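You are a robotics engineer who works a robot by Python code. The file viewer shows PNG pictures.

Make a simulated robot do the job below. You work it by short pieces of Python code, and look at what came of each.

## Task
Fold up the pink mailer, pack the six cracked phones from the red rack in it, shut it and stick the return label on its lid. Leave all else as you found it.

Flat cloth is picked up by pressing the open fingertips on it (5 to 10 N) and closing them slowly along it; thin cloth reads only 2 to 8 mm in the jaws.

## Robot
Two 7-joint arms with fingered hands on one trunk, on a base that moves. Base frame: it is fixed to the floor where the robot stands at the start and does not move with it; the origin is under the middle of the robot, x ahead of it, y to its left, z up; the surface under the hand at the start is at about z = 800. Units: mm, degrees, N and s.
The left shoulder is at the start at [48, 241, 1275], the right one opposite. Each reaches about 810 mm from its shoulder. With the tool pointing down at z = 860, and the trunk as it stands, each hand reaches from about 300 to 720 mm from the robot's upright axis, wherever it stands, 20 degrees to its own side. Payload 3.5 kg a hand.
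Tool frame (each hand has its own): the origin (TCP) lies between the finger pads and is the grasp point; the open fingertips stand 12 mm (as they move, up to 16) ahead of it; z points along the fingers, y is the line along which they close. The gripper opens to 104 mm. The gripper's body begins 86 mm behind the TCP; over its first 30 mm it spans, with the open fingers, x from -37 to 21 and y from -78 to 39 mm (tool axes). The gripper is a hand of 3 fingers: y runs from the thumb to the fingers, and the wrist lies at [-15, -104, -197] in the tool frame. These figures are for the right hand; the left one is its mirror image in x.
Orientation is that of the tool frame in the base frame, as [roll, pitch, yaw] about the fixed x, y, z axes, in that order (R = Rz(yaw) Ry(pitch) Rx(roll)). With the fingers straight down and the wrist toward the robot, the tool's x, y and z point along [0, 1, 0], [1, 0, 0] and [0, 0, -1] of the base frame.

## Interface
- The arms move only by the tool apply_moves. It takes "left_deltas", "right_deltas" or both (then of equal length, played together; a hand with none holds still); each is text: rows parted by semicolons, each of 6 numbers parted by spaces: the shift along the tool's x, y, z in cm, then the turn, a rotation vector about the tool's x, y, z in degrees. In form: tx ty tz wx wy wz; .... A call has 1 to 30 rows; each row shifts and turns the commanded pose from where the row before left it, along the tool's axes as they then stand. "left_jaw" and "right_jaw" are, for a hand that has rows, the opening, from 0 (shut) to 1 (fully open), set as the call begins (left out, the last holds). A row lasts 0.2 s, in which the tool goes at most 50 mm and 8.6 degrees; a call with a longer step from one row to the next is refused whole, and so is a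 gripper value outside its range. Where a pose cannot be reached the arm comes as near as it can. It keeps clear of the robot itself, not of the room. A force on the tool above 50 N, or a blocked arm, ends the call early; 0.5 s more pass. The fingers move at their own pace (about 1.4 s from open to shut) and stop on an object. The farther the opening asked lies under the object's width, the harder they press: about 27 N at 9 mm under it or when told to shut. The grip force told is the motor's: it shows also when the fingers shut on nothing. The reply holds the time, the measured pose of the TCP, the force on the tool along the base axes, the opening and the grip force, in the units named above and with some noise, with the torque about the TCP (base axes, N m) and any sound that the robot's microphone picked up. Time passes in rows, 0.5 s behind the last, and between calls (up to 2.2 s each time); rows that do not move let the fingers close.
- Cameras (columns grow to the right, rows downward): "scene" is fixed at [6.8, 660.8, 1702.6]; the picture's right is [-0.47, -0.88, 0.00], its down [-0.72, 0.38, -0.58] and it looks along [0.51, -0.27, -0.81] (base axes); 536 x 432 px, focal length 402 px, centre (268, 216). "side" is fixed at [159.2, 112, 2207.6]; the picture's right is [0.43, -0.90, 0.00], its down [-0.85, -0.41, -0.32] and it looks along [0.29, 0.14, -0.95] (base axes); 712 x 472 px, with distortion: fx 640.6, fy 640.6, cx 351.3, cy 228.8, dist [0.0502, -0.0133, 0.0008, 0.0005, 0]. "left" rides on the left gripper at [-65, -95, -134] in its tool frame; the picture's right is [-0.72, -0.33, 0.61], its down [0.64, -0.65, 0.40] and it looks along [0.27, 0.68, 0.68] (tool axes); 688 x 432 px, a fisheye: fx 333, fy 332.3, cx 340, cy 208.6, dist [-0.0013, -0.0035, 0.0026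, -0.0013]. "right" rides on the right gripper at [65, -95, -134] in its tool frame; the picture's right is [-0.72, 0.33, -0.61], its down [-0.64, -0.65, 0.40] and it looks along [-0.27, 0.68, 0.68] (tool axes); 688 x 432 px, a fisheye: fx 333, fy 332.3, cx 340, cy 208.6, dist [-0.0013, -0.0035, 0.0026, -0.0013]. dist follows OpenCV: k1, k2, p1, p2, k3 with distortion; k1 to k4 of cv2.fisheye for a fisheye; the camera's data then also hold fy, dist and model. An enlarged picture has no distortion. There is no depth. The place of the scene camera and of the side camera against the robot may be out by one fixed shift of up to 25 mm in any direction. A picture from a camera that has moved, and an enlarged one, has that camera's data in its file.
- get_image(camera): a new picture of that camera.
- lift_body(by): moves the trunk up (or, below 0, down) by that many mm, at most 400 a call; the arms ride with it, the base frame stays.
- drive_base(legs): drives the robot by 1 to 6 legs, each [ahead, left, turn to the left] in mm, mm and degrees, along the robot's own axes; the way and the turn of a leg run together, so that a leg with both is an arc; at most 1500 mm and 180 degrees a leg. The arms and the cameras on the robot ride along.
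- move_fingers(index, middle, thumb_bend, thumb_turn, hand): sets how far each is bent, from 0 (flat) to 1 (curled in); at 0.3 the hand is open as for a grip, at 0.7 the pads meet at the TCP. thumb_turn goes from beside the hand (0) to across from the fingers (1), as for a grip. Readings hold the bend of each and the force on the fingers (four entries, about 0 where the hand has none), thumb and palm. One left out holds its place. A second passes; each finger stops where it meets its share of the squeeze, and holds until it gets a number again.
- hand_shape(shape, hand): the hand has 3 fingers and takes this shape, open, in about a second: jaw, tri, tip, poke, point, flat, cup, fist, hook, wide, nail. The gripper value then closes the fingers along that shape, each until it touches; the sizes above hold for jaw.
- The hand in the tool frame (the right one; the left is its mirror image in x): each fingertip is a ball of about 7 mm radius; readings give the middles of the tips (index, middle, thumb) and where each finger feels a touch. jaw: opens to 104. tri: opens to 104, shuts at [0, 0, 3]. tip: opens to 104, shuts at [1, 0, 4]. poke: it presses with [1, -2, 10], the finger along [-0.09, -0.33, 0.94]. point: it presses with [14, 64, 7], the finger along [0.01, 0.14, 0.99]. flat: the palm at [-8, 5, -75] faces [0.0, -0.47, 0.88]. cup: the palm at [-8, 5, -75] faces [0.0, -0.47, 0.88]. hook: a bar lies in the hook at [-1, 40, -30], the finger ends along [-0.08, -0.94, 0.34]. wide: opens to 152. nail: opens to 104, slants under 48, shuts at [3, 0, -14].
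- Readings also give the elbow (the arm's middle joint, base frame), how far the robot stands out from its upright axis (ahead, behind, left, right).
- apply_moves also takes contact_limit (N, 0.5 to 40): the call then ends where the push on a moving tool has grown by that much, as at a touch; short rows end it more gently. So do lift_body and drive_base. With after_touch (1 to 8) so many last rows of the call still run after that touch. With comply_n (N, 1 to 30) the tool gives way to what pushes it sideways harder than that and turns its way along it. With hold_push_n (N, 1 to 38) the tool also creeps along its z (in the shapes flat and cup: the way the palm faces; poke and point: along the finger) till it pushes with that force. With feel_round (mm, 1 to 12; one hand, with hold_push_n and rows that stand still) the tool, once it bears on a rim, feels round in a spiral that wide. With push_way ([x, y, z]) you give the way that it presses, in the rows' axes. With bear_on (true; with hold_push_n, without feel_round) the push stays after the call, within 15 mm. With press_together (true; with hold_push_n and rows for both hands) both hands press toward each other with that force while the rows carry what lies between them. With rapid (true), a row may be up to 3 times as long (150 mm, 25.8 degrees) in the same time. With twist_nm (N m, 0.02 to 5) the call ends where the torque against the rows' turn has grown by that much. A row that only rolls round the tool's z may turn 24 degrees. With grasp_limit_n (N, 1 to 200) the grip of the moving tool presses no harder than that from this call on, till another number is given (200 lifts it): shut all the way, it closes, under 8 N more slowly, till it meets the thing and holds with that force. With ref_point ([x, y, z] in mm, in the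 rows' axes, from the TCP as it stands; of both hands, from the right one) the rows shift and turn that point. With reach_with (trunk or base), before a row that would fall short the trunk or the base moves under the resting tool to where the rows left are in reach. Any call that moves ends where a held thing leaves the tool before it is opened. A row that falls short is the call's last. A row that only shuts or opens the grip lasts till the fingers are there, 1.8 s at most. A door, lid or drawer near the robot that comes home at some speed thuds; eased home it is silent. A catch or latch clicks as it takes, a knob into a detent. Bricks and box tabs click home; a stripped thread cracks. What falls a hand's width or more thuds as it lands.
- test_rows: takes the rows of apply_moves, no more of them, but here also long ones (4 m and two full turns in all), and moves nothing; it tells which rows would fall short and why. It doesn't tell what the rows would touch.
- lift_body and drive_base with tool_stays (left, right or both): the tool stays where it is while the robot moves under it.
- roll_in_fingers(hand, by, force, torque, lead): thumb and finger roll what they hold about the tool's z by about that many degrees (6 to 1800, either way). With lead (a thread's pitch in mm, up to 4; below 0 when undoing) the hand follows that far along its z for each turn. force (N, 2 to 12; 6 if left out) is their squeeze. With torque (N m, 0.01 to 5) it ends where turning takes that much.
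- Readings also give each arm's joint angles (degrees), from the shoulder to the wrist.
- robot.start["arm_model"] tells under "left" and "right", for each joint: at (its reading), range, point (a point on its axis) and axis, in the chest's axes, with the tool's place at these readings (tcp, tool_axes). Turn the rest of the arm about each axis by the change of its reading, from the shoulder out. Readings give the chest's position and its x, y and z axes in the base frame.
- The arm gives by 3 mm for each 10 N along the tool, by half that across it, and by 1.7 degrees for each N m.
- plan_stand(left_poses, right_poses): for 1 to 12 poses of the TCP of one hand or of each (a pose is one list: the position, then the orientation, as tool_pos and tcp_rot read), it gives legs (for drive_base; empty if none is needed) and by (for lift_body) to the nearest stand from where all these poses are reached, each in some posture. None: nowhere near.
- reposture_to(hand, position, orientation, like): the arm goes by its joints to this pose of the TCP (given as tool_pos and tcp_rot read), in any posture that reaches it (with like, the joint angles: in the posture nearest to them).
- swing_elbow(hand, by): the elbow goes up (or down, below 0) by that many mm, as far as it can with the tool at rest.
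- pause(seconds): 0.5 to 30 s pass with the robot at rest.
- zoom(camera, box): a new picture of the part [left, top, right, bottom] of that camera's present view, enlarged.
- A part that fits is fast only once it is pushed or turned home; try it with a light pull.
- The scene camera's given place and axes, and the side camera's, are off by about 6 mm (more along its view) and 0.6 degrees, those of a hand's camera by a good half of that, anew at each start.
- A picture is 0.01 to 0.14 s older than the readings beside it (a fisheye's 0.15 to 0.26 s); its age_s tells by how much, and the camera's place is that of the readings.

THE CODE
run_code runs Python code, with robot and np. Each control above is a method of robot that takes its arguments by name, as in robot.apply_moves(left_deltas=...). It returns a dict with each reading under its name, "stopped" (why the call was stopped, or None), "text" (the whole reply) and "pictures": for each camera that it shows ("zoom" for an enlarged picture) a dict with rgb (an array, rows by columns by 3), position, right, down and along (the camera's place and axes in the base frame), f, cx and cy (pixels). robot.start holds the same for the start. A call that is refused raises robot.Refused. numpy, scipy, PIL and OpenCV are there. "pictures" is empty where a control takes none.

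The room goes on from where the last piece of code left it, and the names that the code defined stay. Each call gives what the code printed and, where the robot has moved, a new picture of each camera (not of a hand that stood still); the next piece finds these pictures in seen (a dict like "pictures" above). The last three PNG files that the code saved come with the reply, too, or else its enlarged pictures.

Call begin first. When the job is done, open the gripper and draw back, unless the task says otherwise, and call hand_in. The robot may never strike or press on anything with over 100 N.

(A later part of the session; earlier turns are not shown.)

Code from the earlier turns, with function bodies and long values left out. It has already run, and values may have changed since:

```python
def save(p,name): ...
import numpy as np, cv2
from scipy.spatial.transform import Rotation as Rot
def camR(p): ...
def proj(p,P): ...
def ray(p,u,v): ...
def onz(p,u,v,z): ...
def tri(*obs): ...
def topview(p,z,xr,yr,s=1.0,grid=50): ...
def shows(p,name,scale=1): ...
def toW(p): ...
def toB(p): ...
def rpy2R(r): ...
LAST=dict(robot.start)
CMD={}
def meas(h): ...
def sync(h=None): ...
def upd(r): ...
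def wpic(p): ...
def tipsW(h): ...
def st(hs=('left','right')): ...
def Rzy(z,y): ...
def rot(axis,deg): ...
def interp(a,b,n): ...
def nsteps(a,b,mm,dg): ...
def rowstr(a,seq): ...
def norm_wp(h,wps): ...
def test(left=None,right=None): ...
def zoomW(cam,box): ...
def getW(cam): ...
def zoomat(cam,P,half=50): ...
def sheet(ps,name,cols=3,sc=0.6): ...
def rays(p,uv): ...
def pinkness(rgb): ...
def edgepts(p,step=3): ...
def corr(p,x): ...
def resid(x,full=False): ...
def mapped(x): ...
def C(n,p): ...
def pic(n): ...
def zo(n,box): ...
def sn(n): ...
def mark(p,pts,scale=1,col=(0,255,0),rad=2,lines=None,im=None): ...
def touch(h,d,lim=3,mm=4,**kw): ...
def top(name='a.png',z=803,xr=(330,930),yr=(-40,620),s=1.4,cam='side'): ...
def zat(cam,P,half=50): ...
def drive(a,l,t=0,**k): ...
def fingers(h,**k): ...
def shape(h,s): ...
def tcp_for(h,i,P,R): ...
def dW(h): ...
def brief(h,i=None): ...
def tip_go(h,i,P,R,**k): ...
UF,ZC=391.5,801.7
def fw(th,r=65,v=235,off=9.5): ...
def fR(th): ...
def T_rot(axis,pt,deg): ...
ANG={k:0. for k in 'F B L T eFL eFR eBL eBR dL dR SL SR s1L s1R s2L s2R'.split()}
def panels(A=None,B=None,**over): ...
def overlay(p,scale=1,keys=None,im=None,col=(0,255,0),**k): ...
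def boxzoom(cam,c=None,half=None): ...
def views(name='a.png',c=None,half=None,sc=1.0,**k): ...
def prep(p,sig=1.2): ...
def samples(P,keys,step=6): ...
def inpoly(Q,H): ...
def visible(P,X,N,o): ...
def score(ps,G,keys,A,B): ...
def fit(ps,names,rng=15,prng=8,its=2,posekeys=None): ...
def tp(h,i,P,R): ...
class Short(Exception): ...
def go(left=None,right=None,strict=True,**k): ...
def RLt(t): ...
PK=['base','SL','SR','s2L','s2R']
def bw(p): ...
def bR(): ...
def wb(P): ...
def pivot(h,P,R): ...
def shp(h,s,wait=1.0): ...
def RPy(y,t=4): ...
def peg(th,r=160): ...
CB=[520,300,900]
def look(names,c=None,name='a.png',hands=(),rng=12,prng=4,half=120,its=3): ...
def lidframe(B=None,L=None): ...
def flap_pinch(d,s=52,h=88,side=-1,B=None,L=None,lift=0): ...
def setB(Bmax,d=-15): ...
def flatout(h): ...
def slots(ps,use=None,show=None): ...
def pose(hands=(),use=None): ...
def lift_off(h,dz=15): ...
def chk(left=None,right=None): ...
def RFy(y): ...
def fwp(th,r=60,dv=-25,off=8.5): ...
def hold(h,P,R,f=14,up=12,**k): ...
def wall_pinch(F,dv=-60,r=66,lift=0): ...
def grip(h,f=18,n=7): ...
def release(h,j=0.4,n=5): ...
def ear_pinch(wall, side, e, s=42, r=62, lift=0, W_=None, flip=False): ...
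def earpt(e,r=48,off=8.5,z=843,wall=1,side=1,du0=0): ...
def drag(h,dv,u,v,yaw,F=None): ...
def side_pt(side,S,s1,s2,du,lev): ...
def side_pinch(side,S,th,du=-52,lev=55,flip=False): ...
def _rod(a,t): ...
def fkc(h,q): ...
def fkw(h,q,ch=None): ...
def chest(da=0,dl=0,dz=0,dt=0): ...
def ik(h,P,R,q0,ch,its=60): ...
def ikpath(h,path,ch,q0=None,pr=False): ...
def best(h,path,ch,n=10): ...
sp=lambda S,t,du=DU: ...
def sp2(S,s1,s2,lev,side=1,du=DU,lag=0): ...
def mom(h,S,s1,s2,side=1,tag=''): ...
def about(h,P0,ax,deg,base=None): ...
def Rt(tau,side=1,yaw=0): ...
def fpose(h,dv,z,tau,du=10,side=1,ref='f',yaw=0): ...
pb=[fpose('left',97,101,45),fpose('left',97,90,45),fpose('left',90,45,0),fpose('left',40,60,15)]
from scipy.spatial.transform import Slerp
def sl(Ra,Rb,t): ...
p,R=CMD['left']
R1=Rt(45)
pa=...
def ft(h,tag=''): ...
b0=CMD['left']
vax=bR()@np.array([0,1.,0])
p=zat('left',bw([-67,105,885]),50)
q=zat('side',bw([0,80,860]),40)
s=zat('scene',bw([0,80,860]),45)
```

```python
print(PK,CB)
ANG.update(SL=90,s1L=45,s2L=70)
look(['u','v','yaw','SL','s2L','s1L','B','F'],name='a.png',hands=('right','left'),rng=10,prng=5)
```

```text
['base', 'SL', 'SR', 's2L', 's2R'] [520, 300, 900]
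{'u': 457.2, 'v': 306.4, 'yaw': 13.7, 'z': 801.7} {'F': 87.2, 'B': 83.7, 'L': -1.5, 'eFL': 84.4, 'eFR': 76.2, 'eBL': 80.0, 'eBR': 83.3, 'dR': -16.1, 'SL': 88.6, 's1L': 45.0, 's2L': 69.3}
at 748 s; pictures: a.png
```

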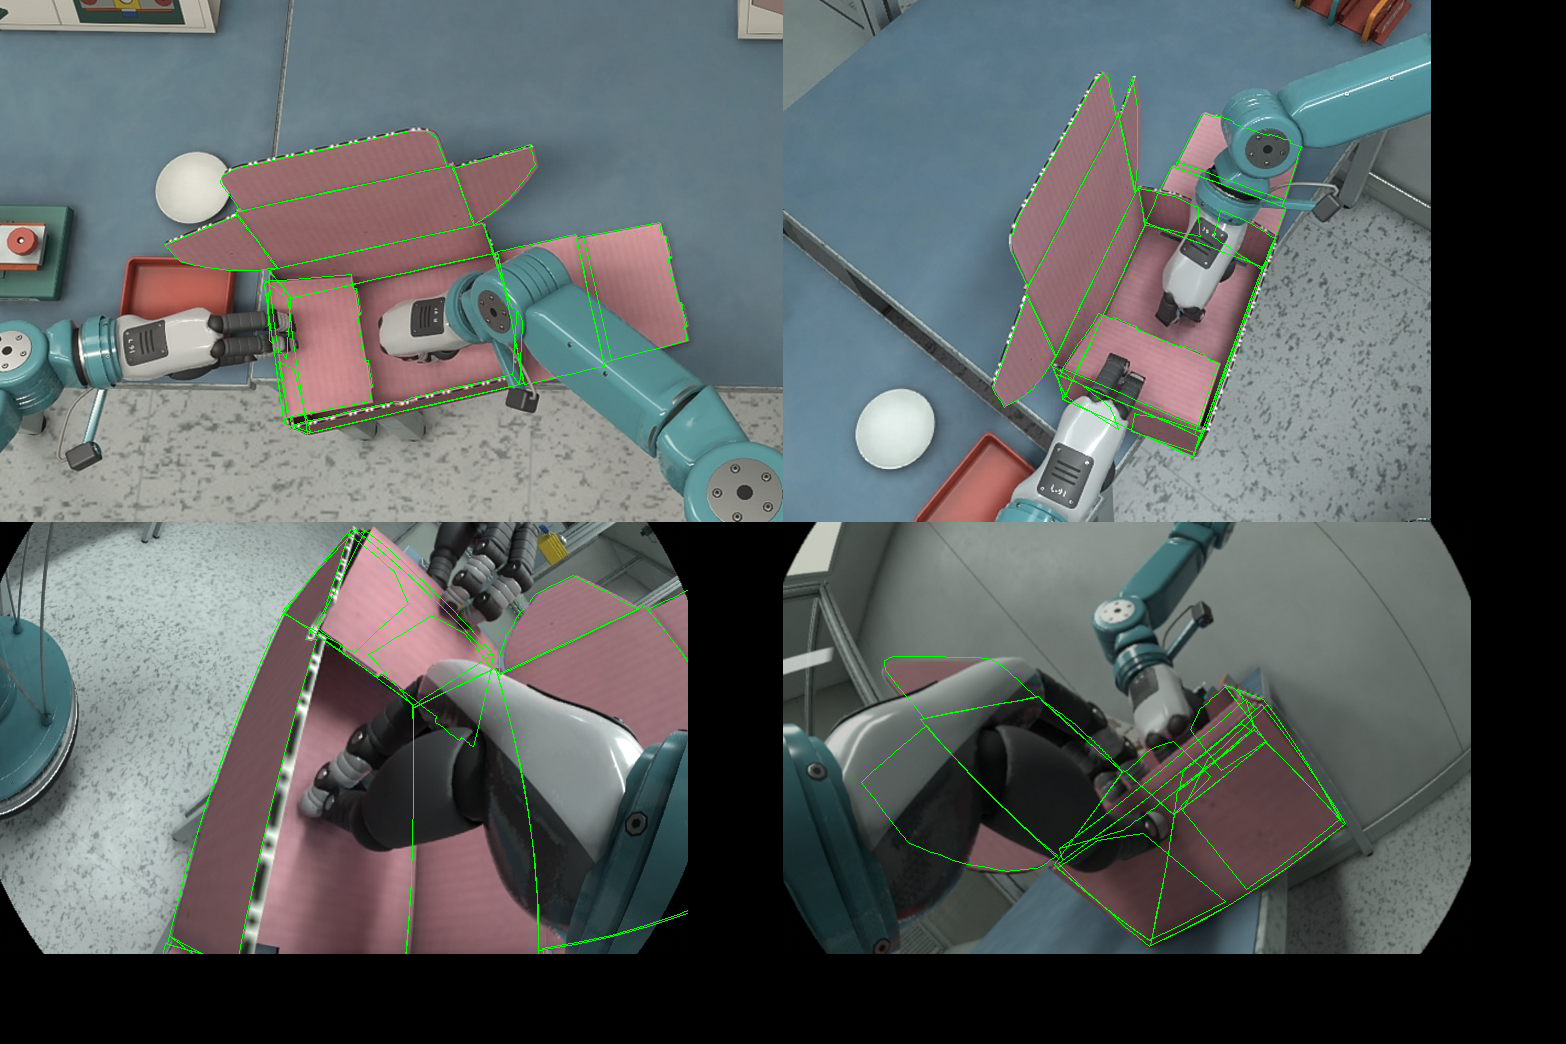

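```python
go(left=fpose('left',117.5,70,57,du=9,ref='t'),mm=2,dg=2,hold=3,auto=False); ft('left')
b0=CMD['left']
for dz in (2,4,6,8,10,12):
    r=go(left=(b0[0]-[0,0,dz],b0[1]),mm=2,hold=3,auto=False,quiet=False); ft('left',dz)
    if LAST['stopped'] or np.linalg.norm(LAST['left_force'])>26: break
look(['SL','s2L','s1L'],name=None,hands=('right','left'),rng=20,prng=5)
p=zat('left',bw([-67,105,885]),50); q=zat('side',bw([0,80,860]),40); s=zat('right',bw([-30,100,875]),70)
sheet([np.array(overlay(x,0.8,keys=['SL','s1L','s2L'])) for x in (p,q,s)],'a.png',3,1)
```

```text
left f [12.1 99.3 94.1] th [  8.7 118.   68. ] F [-0.6  1.3  4. ] w 16.6 ff [2.0, 1.4, 0.0, 0.0, 2.6, 0.1] 
2 left f [11.8 98.9 94.3] th [  8.8 117.6  68. ] F [-2.4  0.7  5.8] w 16.9 ff [2.7, 2.5, 0.0, 0.0, 2.0, 0.0] 
4 left f [11.1 99.2 93.4] th [  8.1 117.9  67.1] F [-1.8  1.1  6.6] w 17.0 ff [3.2, 2.9, 0.0, 0.1, 2.3, 0.0] 
6 left f [10.8 98.3 92.7] th [  7.3 117.1  65. ] F [-2.6  0.7  8.2] w 17.3 ff [3.7, 3.3, 0.0, 0.0, 2.1, 0.0] 
8 left f [10.5 97.4 90.1] th [  6.5 115.5  65.6] F [-1.7  1.4  8.5] w 17.4 ff [4.0, 3.6, 0.0, 0.0, 2.1, 0.0] 
dev left [ 1.88 -0.28  4.14]
10 left f [12.  97.3 89.9] th [  8.  115.3  65.3] F [-2.6  0.9  9.1] w 17.2 ff [4.1, 3.7, 0.0, 0.0, 2.2, 0.1] 
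dev left [-0.18 -0.2   4.14]
12 left f [10.6 96.9 89.3] th [  6.  115.9  63.3] F [-1.7  0.6 10.4] w 17.3 ff [4.1, 3.8, 0.0, 0.0, 2.3, 0.0] 
{'u': 457.2, 'v': 306.4, 'yaw': 13.7, 'z': 801.7} {'F': 87.2, 'B': 83.7, 'L': -1.5, 'eFL': 84.4, 'eFR': 76.2, 'eBL': 80.0, 'eBR': 83.3, 'dR': -16.1, 'SL': 87.4, 's1L': 43.0, 's2L': 86.7}
at 755 s; pictures: scene, left, side, a.png
```

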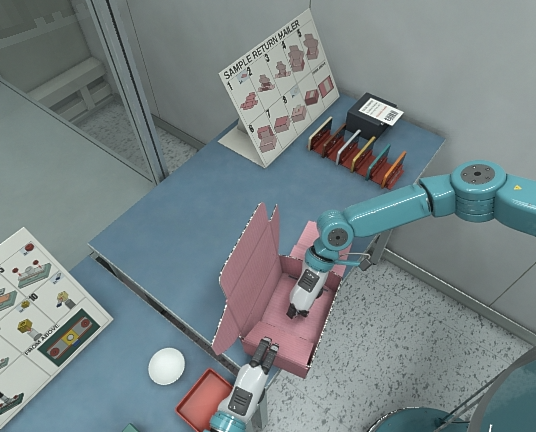

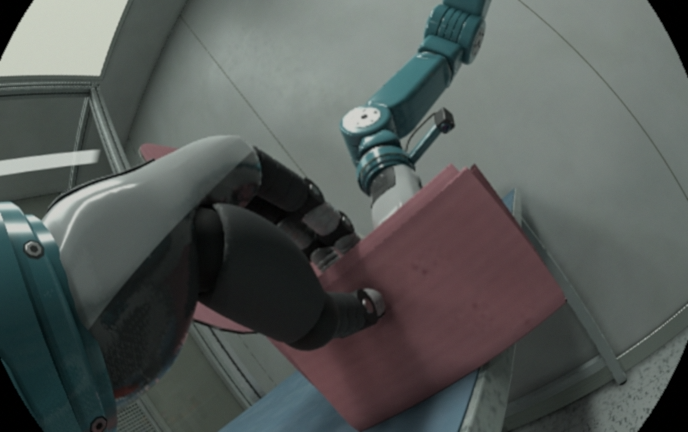

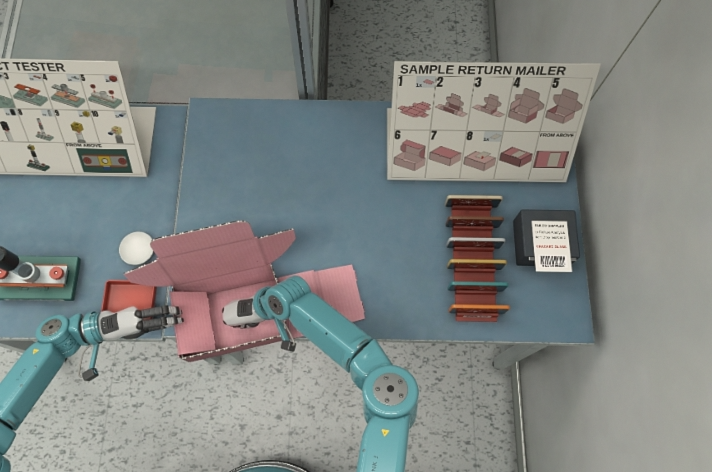

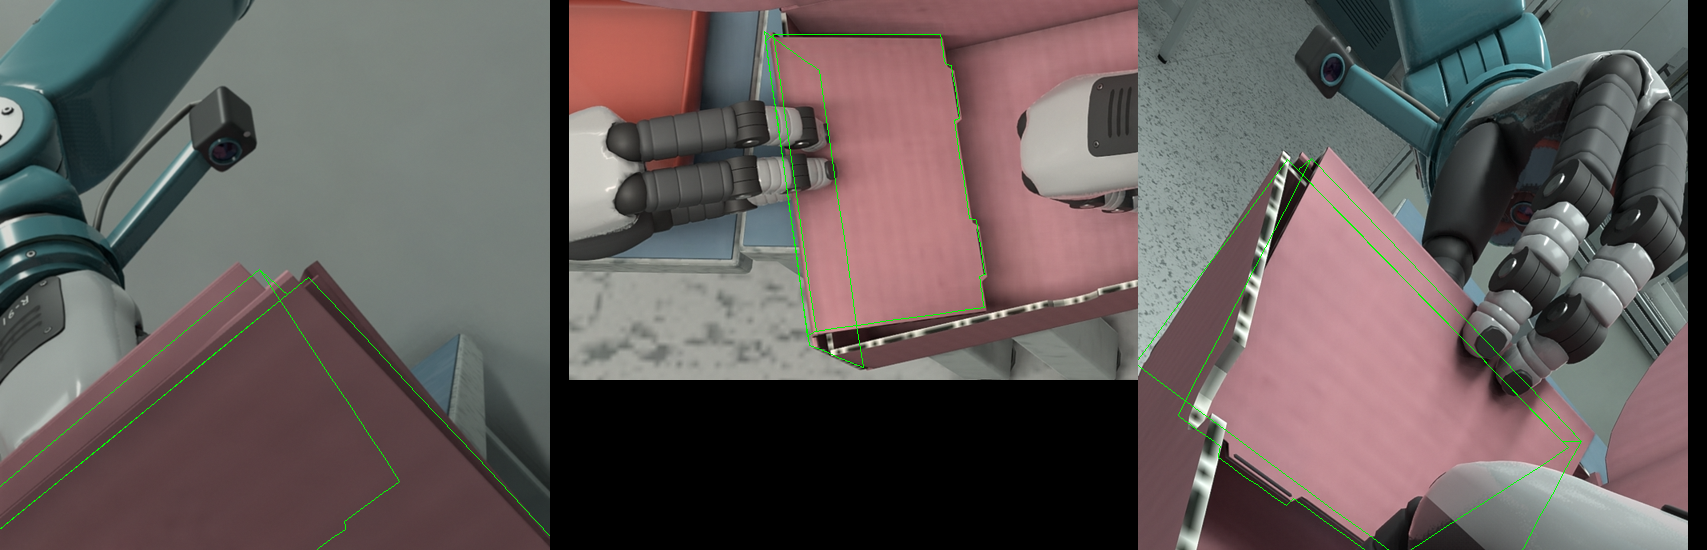

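```python
go(left=fpose('left',117.5,80,57,du=9,ref='t'),mm=3,hold=2,auto=False); ft('left')
T=np.array(LAST['left_fingertips']); R=Rt(57)
go(left=(bw([9,117.5,ZC+87])-R@np.array([-0.8,-9.5,2.7]),R),left_jaw=0.03,mm=2,hold=4,auto=False); ft('left')
b0=CMD['left']
for dz in (3,6,9,12,15,18):
    r=go(left=(b0[0]-[0,0,dz]-vax*max(0,dz-9)*0.4,b0[1]),mm=2,hold=3,auto=False,quiet=True); ft('left',dz)
    if LAST['stopped'] or np.linalg.norm(LAST['left_force'])>28: break
look(['SL','s2L','s1L'],name=None,hands=('right','left'),rng=20,prng=5)
p=zat('left',bw([-67,105,885]),50); q=zat('side',bw([0,80,860]),40); s=zat('right',bw([-30,100,875]),70)
sheet([np.array(overlay(x,0.8,keys=['SL','s1L','s2L'])) for x in (p,q,s)],'a.png',3,1)
```

```text
>> stopped in row 9 (left hand): the held thing left the tool; the commanded pose is now the measured one
 left f [ 14.8 101.7 103.7] th [ 11.8 121.8  74.9] F [ 0.2  0.1 -0.1] w 18.5 ff [0.0, 0.1, 0.0, 0.1, 0.7, 0.0] stopped in row 9 (left hand): the held thing left the tool; the commanded pose is now the measured one
 left f [ 13.2 107.6 103.3] th [ 10.2 117.4  90. ] F [-0.   0.8 -0.8] w 9.4 ff [0.0, 0.1, 0.0, 0.0, 0.7, 0.0] 
3 left f [ 13.6 107.6  97.8] th [ 10.6 116.6  86.3] F [0.1 0.9 0.8] w 3.6 ff [0.1, 0.1, 0.1, 0.1, 0.8, 0.0] 
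6 left f [ 12.1 105.6  98.3] th [  9.9 116.2  82.6] F [ 0.1 -0.3  0.4] w 3.4 ff [0.1, 0.7, 0.1, 0.1, 0.0, 0.1] stopped in row 5 (left hand): the held thing left the tool; the commanded pose is now the measured one
{'u': 457.2, 'v': 306.4, 'yaw': 13.7, 'z': 801.7} {'F': 87.2, 'B': 83.7, 'L': -1.5, 'eFL': 84.4, 'eFR': 76.2, 'eBL': 80.0, 'eBR': 83.3, 'dR': -16.1, 'SL': 90.6, 's1L': 23.0, 's2L': 63.7}
at 762 s; pictures: scene, left, side, a.png
```

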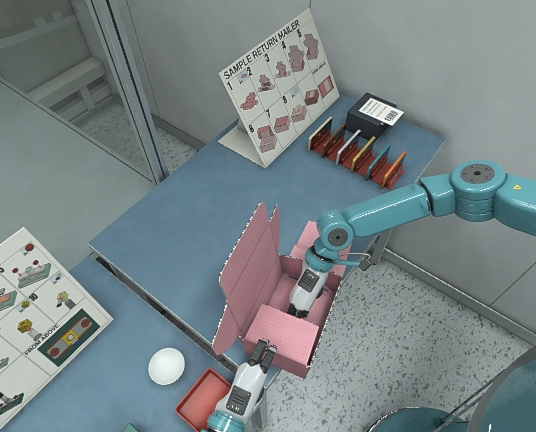

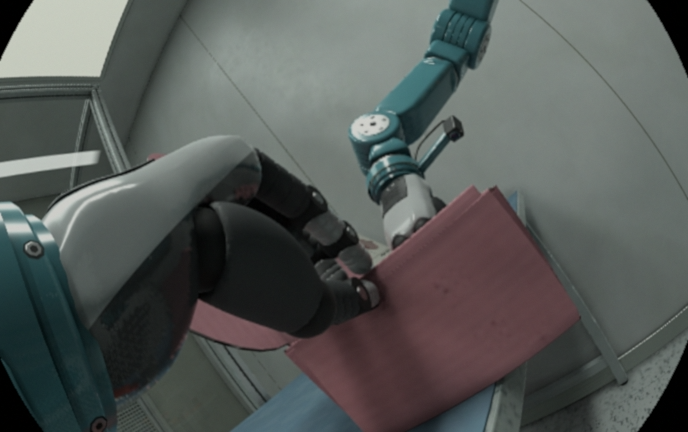

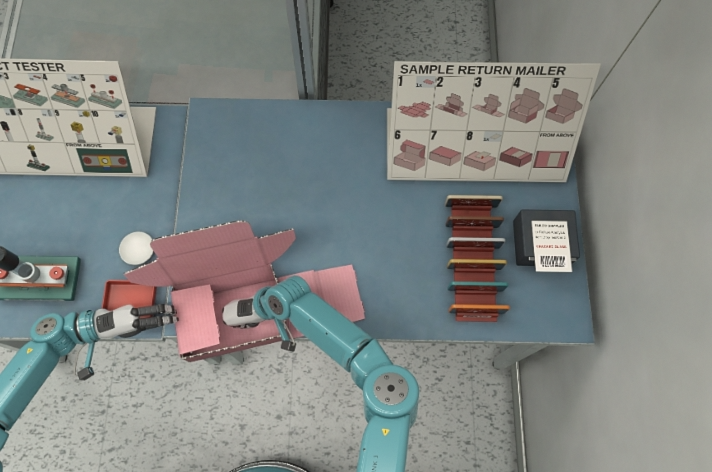

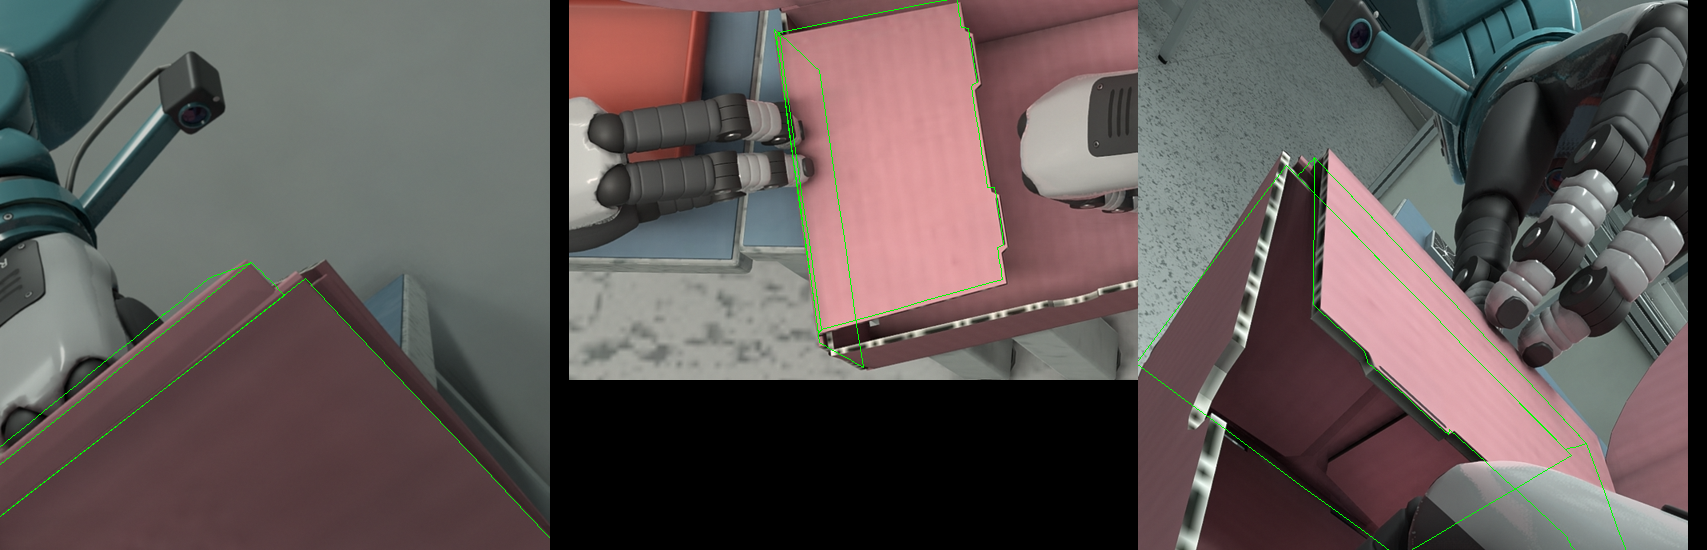

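```python
def step(h,P,R=None,mm=2,**k):
    for i in range(3):
        r=go(**{h:(P,R)},mm=mm,hold=3,auto=False,quiet=True,**k)
        if not(r['stopped'] and 'held thing' in r['stopped']): break
    if 'sound' in r['text'] or 'click' in r['text']: print([l for l in r['text'].split('\n') if 'sound' in l or 'click' in l])
    return r
b0=fpose('left',105,98,57,du=10)
for dz in (0,3,6,9,12,15,18):
    r=step('left',b0[0]-[0,0,dz]-vax*max(0,dz-6)*0.3,b0[1]); ft('left',dz)
    if LAST['stopped'] or np.linalg.norm(LAST['left_force'])>28: break
look(['SL','s2L','s1L'],name=None,hands=('right','left'),rng=30,prng=5)
p=zat('left',bw([-67,105,885]),50); q=zat('side',bw([0,80,860]),40); s=zat('right',bw([-30,100,875]),70)
sheet([np.array(overlay(x,0.8,keys=['SL','s1L','s2L'])) for x in (p,q,s)],'a.png',3,1)
```

```text
0 left f [ 11.8 105.5  97.1] th [  9.7 116.6  82.1] F [1.2 0.7 0.8] w 3.9 ff [0.5, 0.3, 0.0, 0.1, 0.6, 0.0] 
3 left f [ 10.7 105.   96.5] th [  8.6 116.4  81.4] F [ 1.2 -0.1  4.9] w 3.0 ff [1.1, 3.1, 0.0, 0.0, 0.0, 0.1] 
6 left f [ 10.5 105.4  96. ] th [  8.5 116.4  81.3] F [-0.5  0.4  8.7] w 3.0 ff [3.0, 6.4, 0.1, 0.0, 0.1, 0.0] 
9 left f [ 10.1 104.4  96. ] th [  7.9 114.8  80.7] F [-0.5  1.3 12.9] w 3.6 ff [6.1, 6.4, 0.0, 0.1, 0.9, 0.0] 
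12 left f [ 10.8 105.   94.4] th [  9.2 114.7  79.5] F [ 0.8  2.9 16.5] w 3.5 ff [7.4, 8.8, 0.1, 0.0, 2.3, 0.0] 
15 left f [ 10.9 103.9  94.9] th [  8.1 114.7  79.4] F [-2.6  4.9 21.6] w 3.9 ff [9.2, 10.7, 0.1, 0.1, 3.6, 0.0] 
18 left f [ 10.  103.6  94.4] th [  8.6 114.6  79.1] F [-1.9  6.5 24.8] w 2.6 ff [10.9, 11.8, 0.0, 0.0, 5.5, 0.0] 
{'u': 457.2, 'v': 306.4, 'yaw': 13.7, 'z': 801.7} {'F': 87.2, 'B': 83.7, 'L': -1.5, 'eFL': 84.4, 'eFR': 76.2, 'eBL': 80.0, 'eBR': 83.3, 'dR': -16.1, 'SL': 91.5, 's1L': 23.0, 's2L': 87.7}
at 771 s; pictures: scene, left, side, a.png
```

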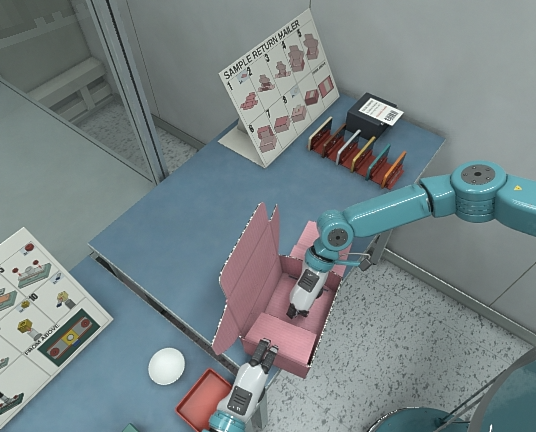

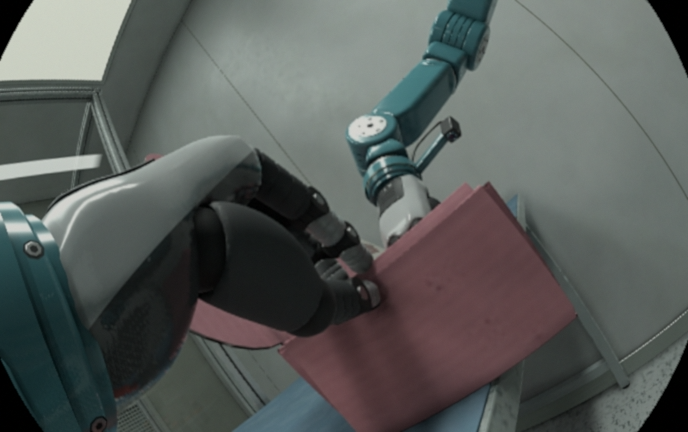

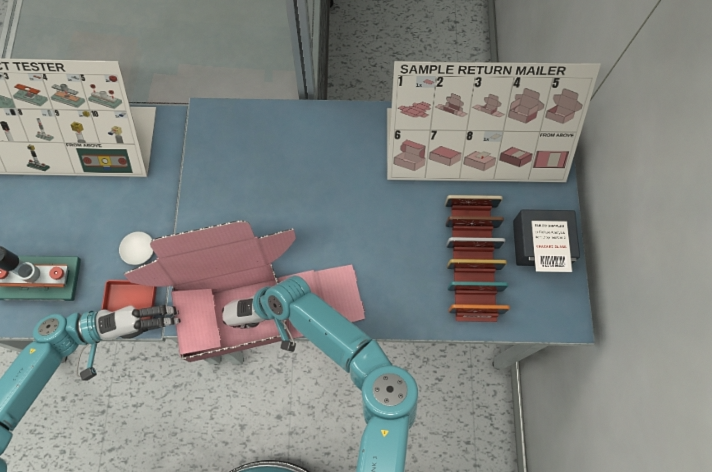

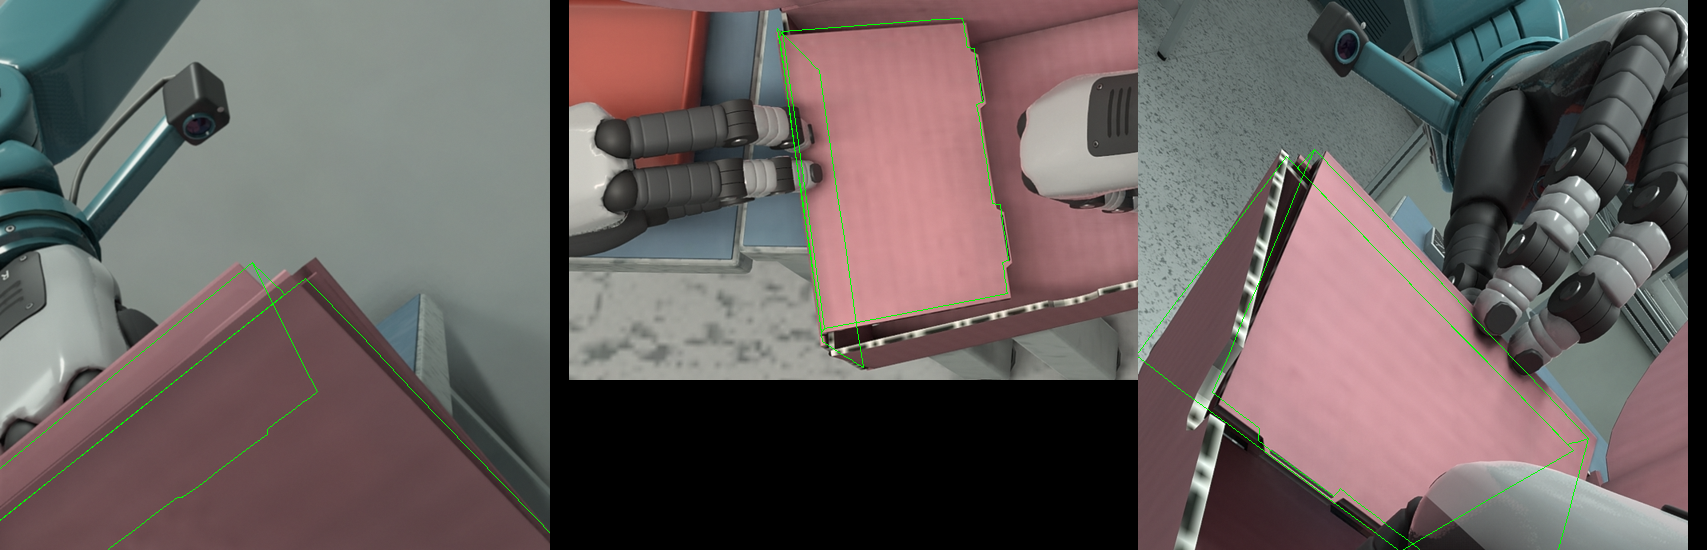

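```python
print(LAST['left_bend'])
b1=CMD['left']
fingers('left',thumb_bend=0.62); ft('left'); print(wb(CMD['left'][0]),wb(meas('left')[0]))
for dv,dz in ((2,1),(4,2),(5,4),(6,6),(7,8)):
    r=step('left',b1[0]-[0,0,dz]-vax*dv,b1[1]); ft('left',dz); ft('right')
    if LAST['stopped'] or np.linalg.norm(LAST['left_force'])>36: break
look(['SL','s2L','s1L'],name=None,hands=('right','left'),rng=30,prng=5)
p=zat('left',bw([-67,105,885]),50); q=zat('side',bw([0,80,860]),40); s=zat('right',bw([-30,100,875]),70)
sheet([np.array(overlay(x,0.8,keys=['SL','s1L','s2L'])) for x in (p,q,s)],'a.png',3,1)
```

```text
[0.68, 0.68, 0.69, 1.0]
left [0.63, 0.64, 0.62, 1.0] [[-6.2, 14.2, 5.5], [11.3, 14.9, 4.7], [0.0, -18.5, 3.3]]
 left f [ 10.8 100.8  94.7] th [  8.5 119.9  67.6] F [-1.4  4.5 17.6] w 19.5 ff [7.0, 9.0, 0.1, 0.0, 0.0, 0.0] 
[  7.52 109.3  875.5 ] [  8.32 112.88 886.7 ]
1 left f [ 9.9 94.4 86.3] th [  8.4 117.2  60.7] F [-0.1  0.3  8.9] w 19.0 ff [3.1, 3.6, 0.0, 0.0, 3.0, 0.0] 
 right f [-12.8 -28.9   8.4] th [-13.5 -25.9  10.6] F [ 1.7  1.2 16.7] w 0.2 ff [0.1, 0.0, 0.1, 0.0, 0.0, 0.1] 
2 left f [11.4 93.1 87.1] th [  9.6 114.5  60.9] F [0.7 3.5 9.6] w 19.4 ff [3.8, 4.2, 0.0, 0.0, 8.0, 0.0] 
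 right f [-12.8 -29.    8.3] th [-13.5 -25.9  10.5] F [ 1.1 -0.5 17.4] w 0.2 ff [0.0, 0.0, 0.0, 0.1, 0.0, 0.0] 
4 left f [ 9.8 92.5 83.1] th [  7.6 114.7  55.2] F [0.4 3.6 9.9] w 21.4 ff [4.3, 3.8, 0.1, 0.0, 9.5, 0.0] 
 right f [-12.8 -29.    8.3] th [-13.5 -25.9  10.5] F [ 0.4  0.2 16.4] w 0.2 ff [0.0, 0.0, 0.0, 0.0, 0.1, 0.0] 
6 left f [ 8.8 91.1 82.4] th [  5.1 112.7  54.7] F [-0.1  5.7 12.8] w 21.4 ff [5.1, 4.4, 0.0, 0.0, 12.3, 0.1] 
 right f [-12.8 -29.    8.3] th [-13.4 -25.9  10.5] F [ 0.2 -0.9 16.6] w 0.2 ff [0.0, 0.0, 0.1, 0.0, 0.0, 0.0] 
8 left f [10.9 93.1 82.5] th [  7.3 114.7  54.8] F [-1.5  8.4 13.8] w 21.8 ff [5.1, 4.4, 0.0, 0.0, 14.6, 0.1] 
 right f [-12.9 -29.    8.3] th [-13.5 -26.   10.5] F [ 1.2  0.3 16. ] w 0.2 ff [0.0, 0.0, 0.1, 0.1, 0.0, 0.0] 
{'u': 457.2, 'v': 306.4, 'yaw': 13.7, 'z': 801.7} {'F': 87.2, 'B': 83.7, 'L': -1.5, 'eFL': 84.4, 'eFR': 76.2, 'eBL': 80.0, 'eBR': 83.3, 'dR': -16.1, 'SL': 89.4, 's1L': 22.1, 's2L': 61.6}
at 779 s; pictures: scene, left, side, a.png
```

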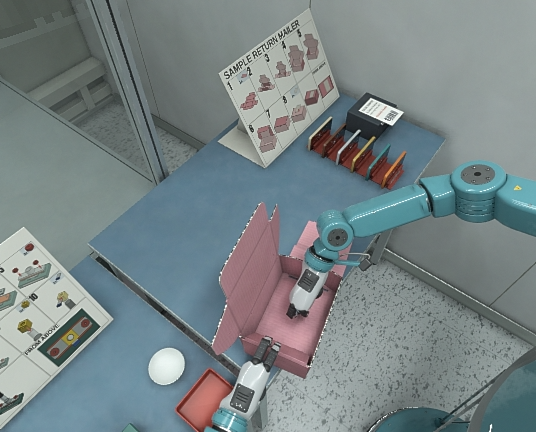

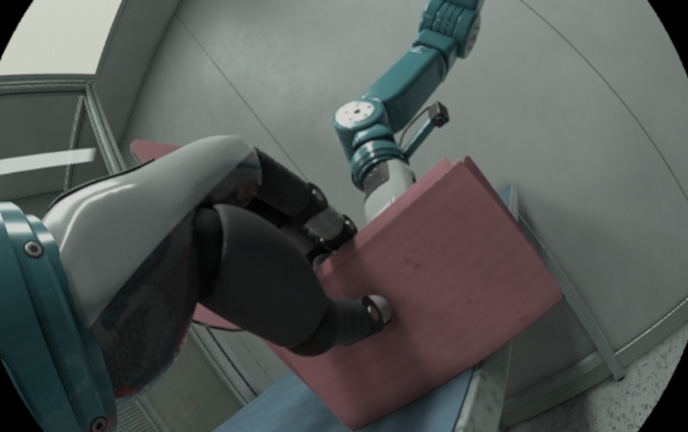

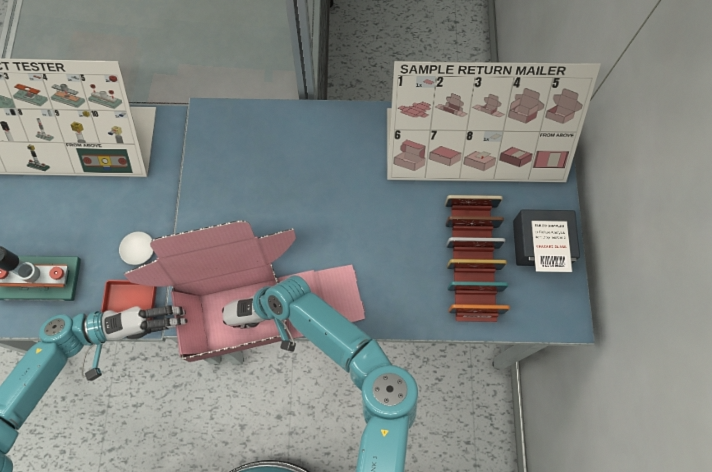

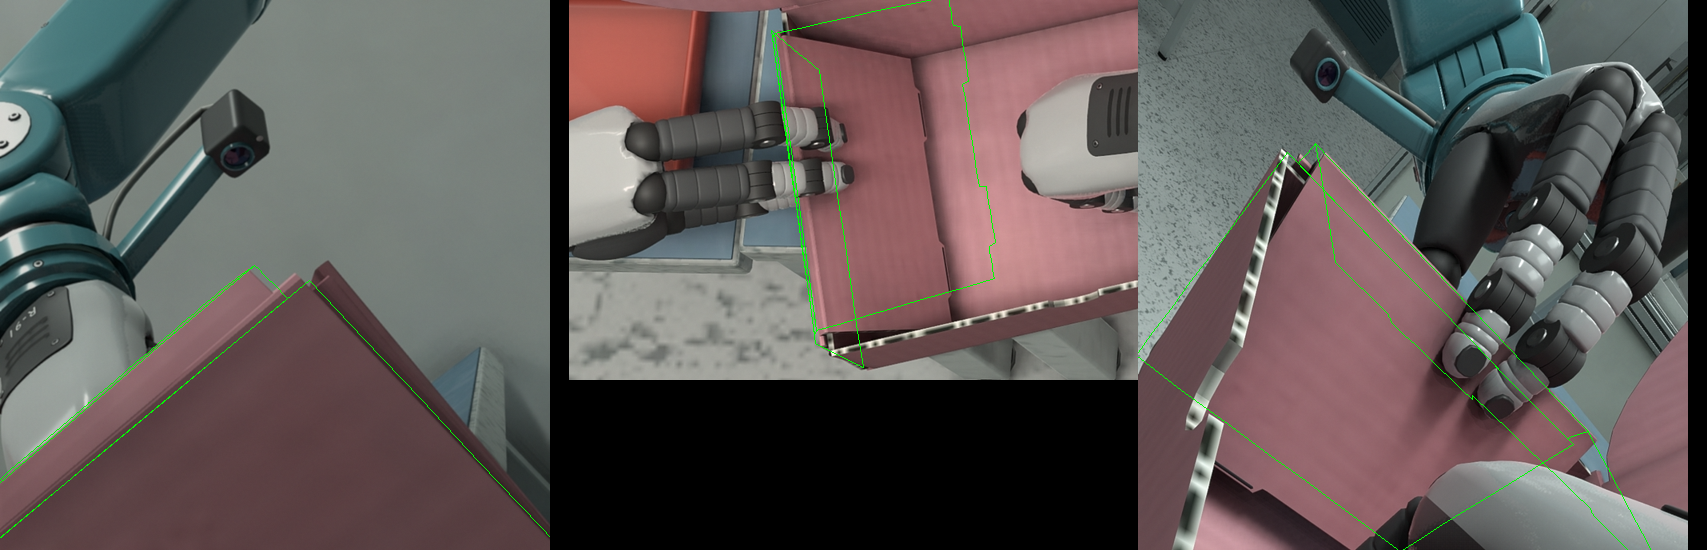

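```python
pth=[fpose('left',117,z,t,du=9,ref='t') for t,z in ((57,56),(40,55),(20,50),(0,45))]
chk(left=pth)
for P,R in pth:
    step('left',P,R,mm=4); ft('left')
r=go(left=CMD['left'],left_jaw=0.18,hold=2,auto=False,quiet=True)
P=bw([9,106,ZC+48]); R=Rt(0)
r=go(left=(P,R),left_jaw=0.0,grasp_limit_n=20,mm=2.5,hold=6,auto=False); ft('left'); print(LAST['left_gripper_width'])
ANG.update(SL=90,s1L=60,s2L=118)
p=zat('left',bw([-67,105,885]),50); q=zat('side',bw([0,80,860]),40); s=zat('right',bw([-30,100,840]),70)
sheet([np.array(overlay(x,0.8,keys=['SL','s1L','s2L'])) for x in (p,q,s)],'a.png',3,1)
```

```text
left f [11.7 94.8 85. ] th [  7.7 115.6  55.4] F [-3.1 -2.5  3.3] w 21.7 ff [4.2, 4.2, 0.1, 0.1, 5.8, 0.0] 
 left f [12.2 90.3 78. ] th [  7.5 115.4  57. ] F [-1.1 -3.   4.6] w 18.3 ff [2.5, 2.8, 0.0, 0.1, 1.0, 0.0] 
 left f [11.9 85.7 60.2] th [  8.2 114.5  49. ] F [-2.2 -2.   1.5] w 16.4 ff [1.6, 2.1, 0.0, 0.0, 0.5, 0.1] 
 left f [13.3 85.  44.2] th [  9.6 114.7  43.5] F [-0.5 -2.4  2.7] w 15.2 ff [1.1, 2.0, 0.0, 0.0, 0.3, 0.0] 
dev left [ 2.01  0.34 -2.5 ]
 left f [13.4 92.9 42.3] th [ 10.8 114.1  43.9] F [ 2.3 -3.2 -0.4] w 12.8 ff [9.6, 5.9, 0.0, 0.0, 13.1, 0.1] 
12.8
at 792 s; pictures: scene, left, side, a.png
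```

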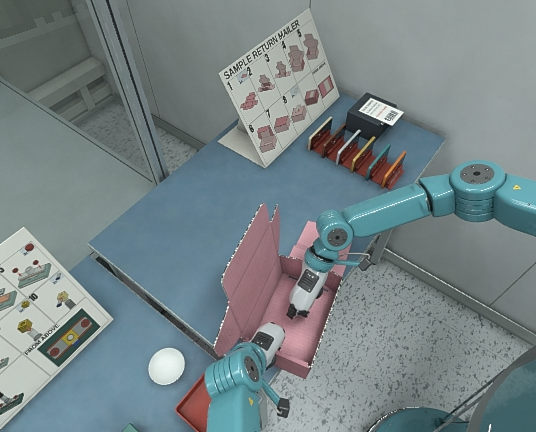

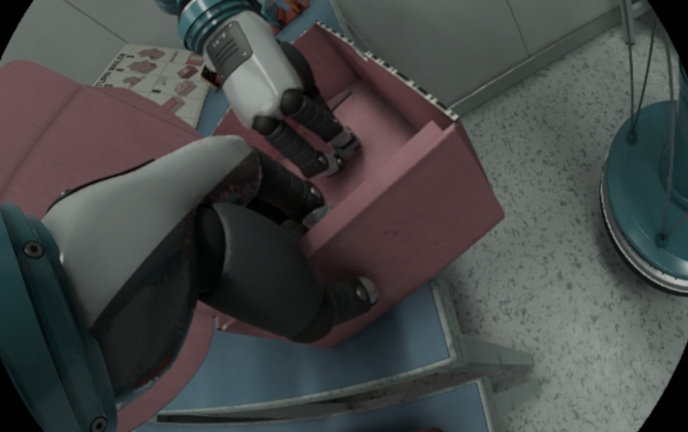

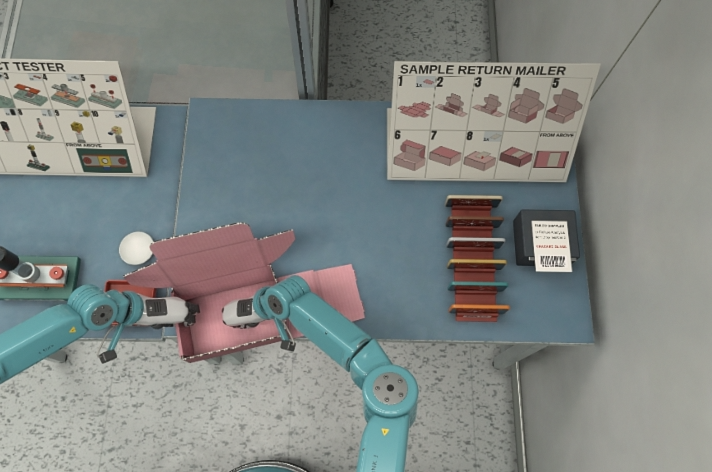

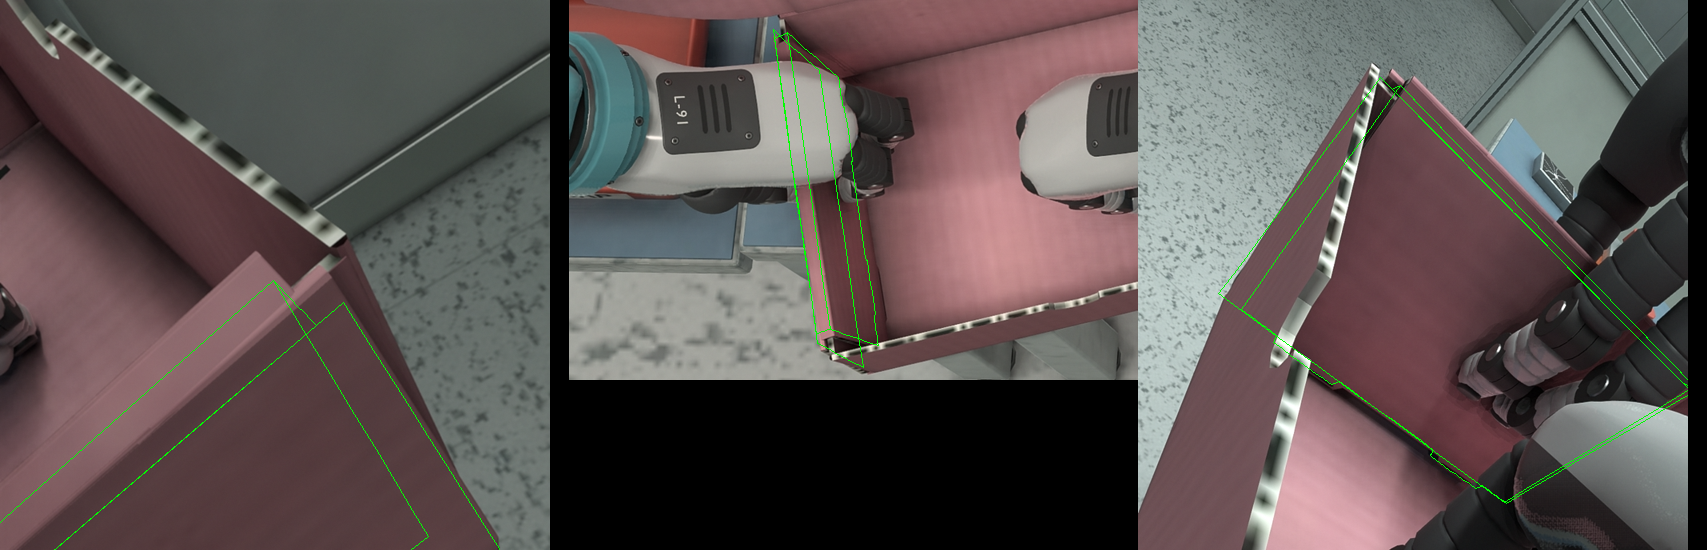

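```python
look(['u','v','yaw','SL','B','F'],name='a.png',hands=('right','left'),rng=6,prng=8)
s=zat('right',bw([-25,100,805]),35); q=zat('side',bw([-35,100,830]),22)
sheet([s['rgb'],q['rgb']],'b.png',2,1.1); ft('left'); ft('right')
```

```text
{'u': 454.8, 'v': 303.9, 'yaw': 14.0, 'z': 801.7} {'F': 89.0, 'B': 83.9, 'L': -1.5, 'eFL': 84.4, 'eFR': 76.2, 'eBL': 80.0, 'eBR': 83.3, 'dR': -16.1, 'SL': 89.5, 's1L': 60, 's2L': 118}
 left f [16.7 94.7 42.3] th [ 14.3 115.9  43.9] F [ 2.3 -3.2 -0.4] w 12.8 ff [9.6, 5.9, 0.0, 0.0, 13.1, 0.1] 
 right f [ -9.5 -23.6   7.9] th [-10.2 -20.5  10.1] F [-2.6  1.6 16.3] w 0.2 ff [0.0, 0.0, 0.1, 0.1, 0.1, 0.0]
at 792 s; pictures: a.png, b.png
```

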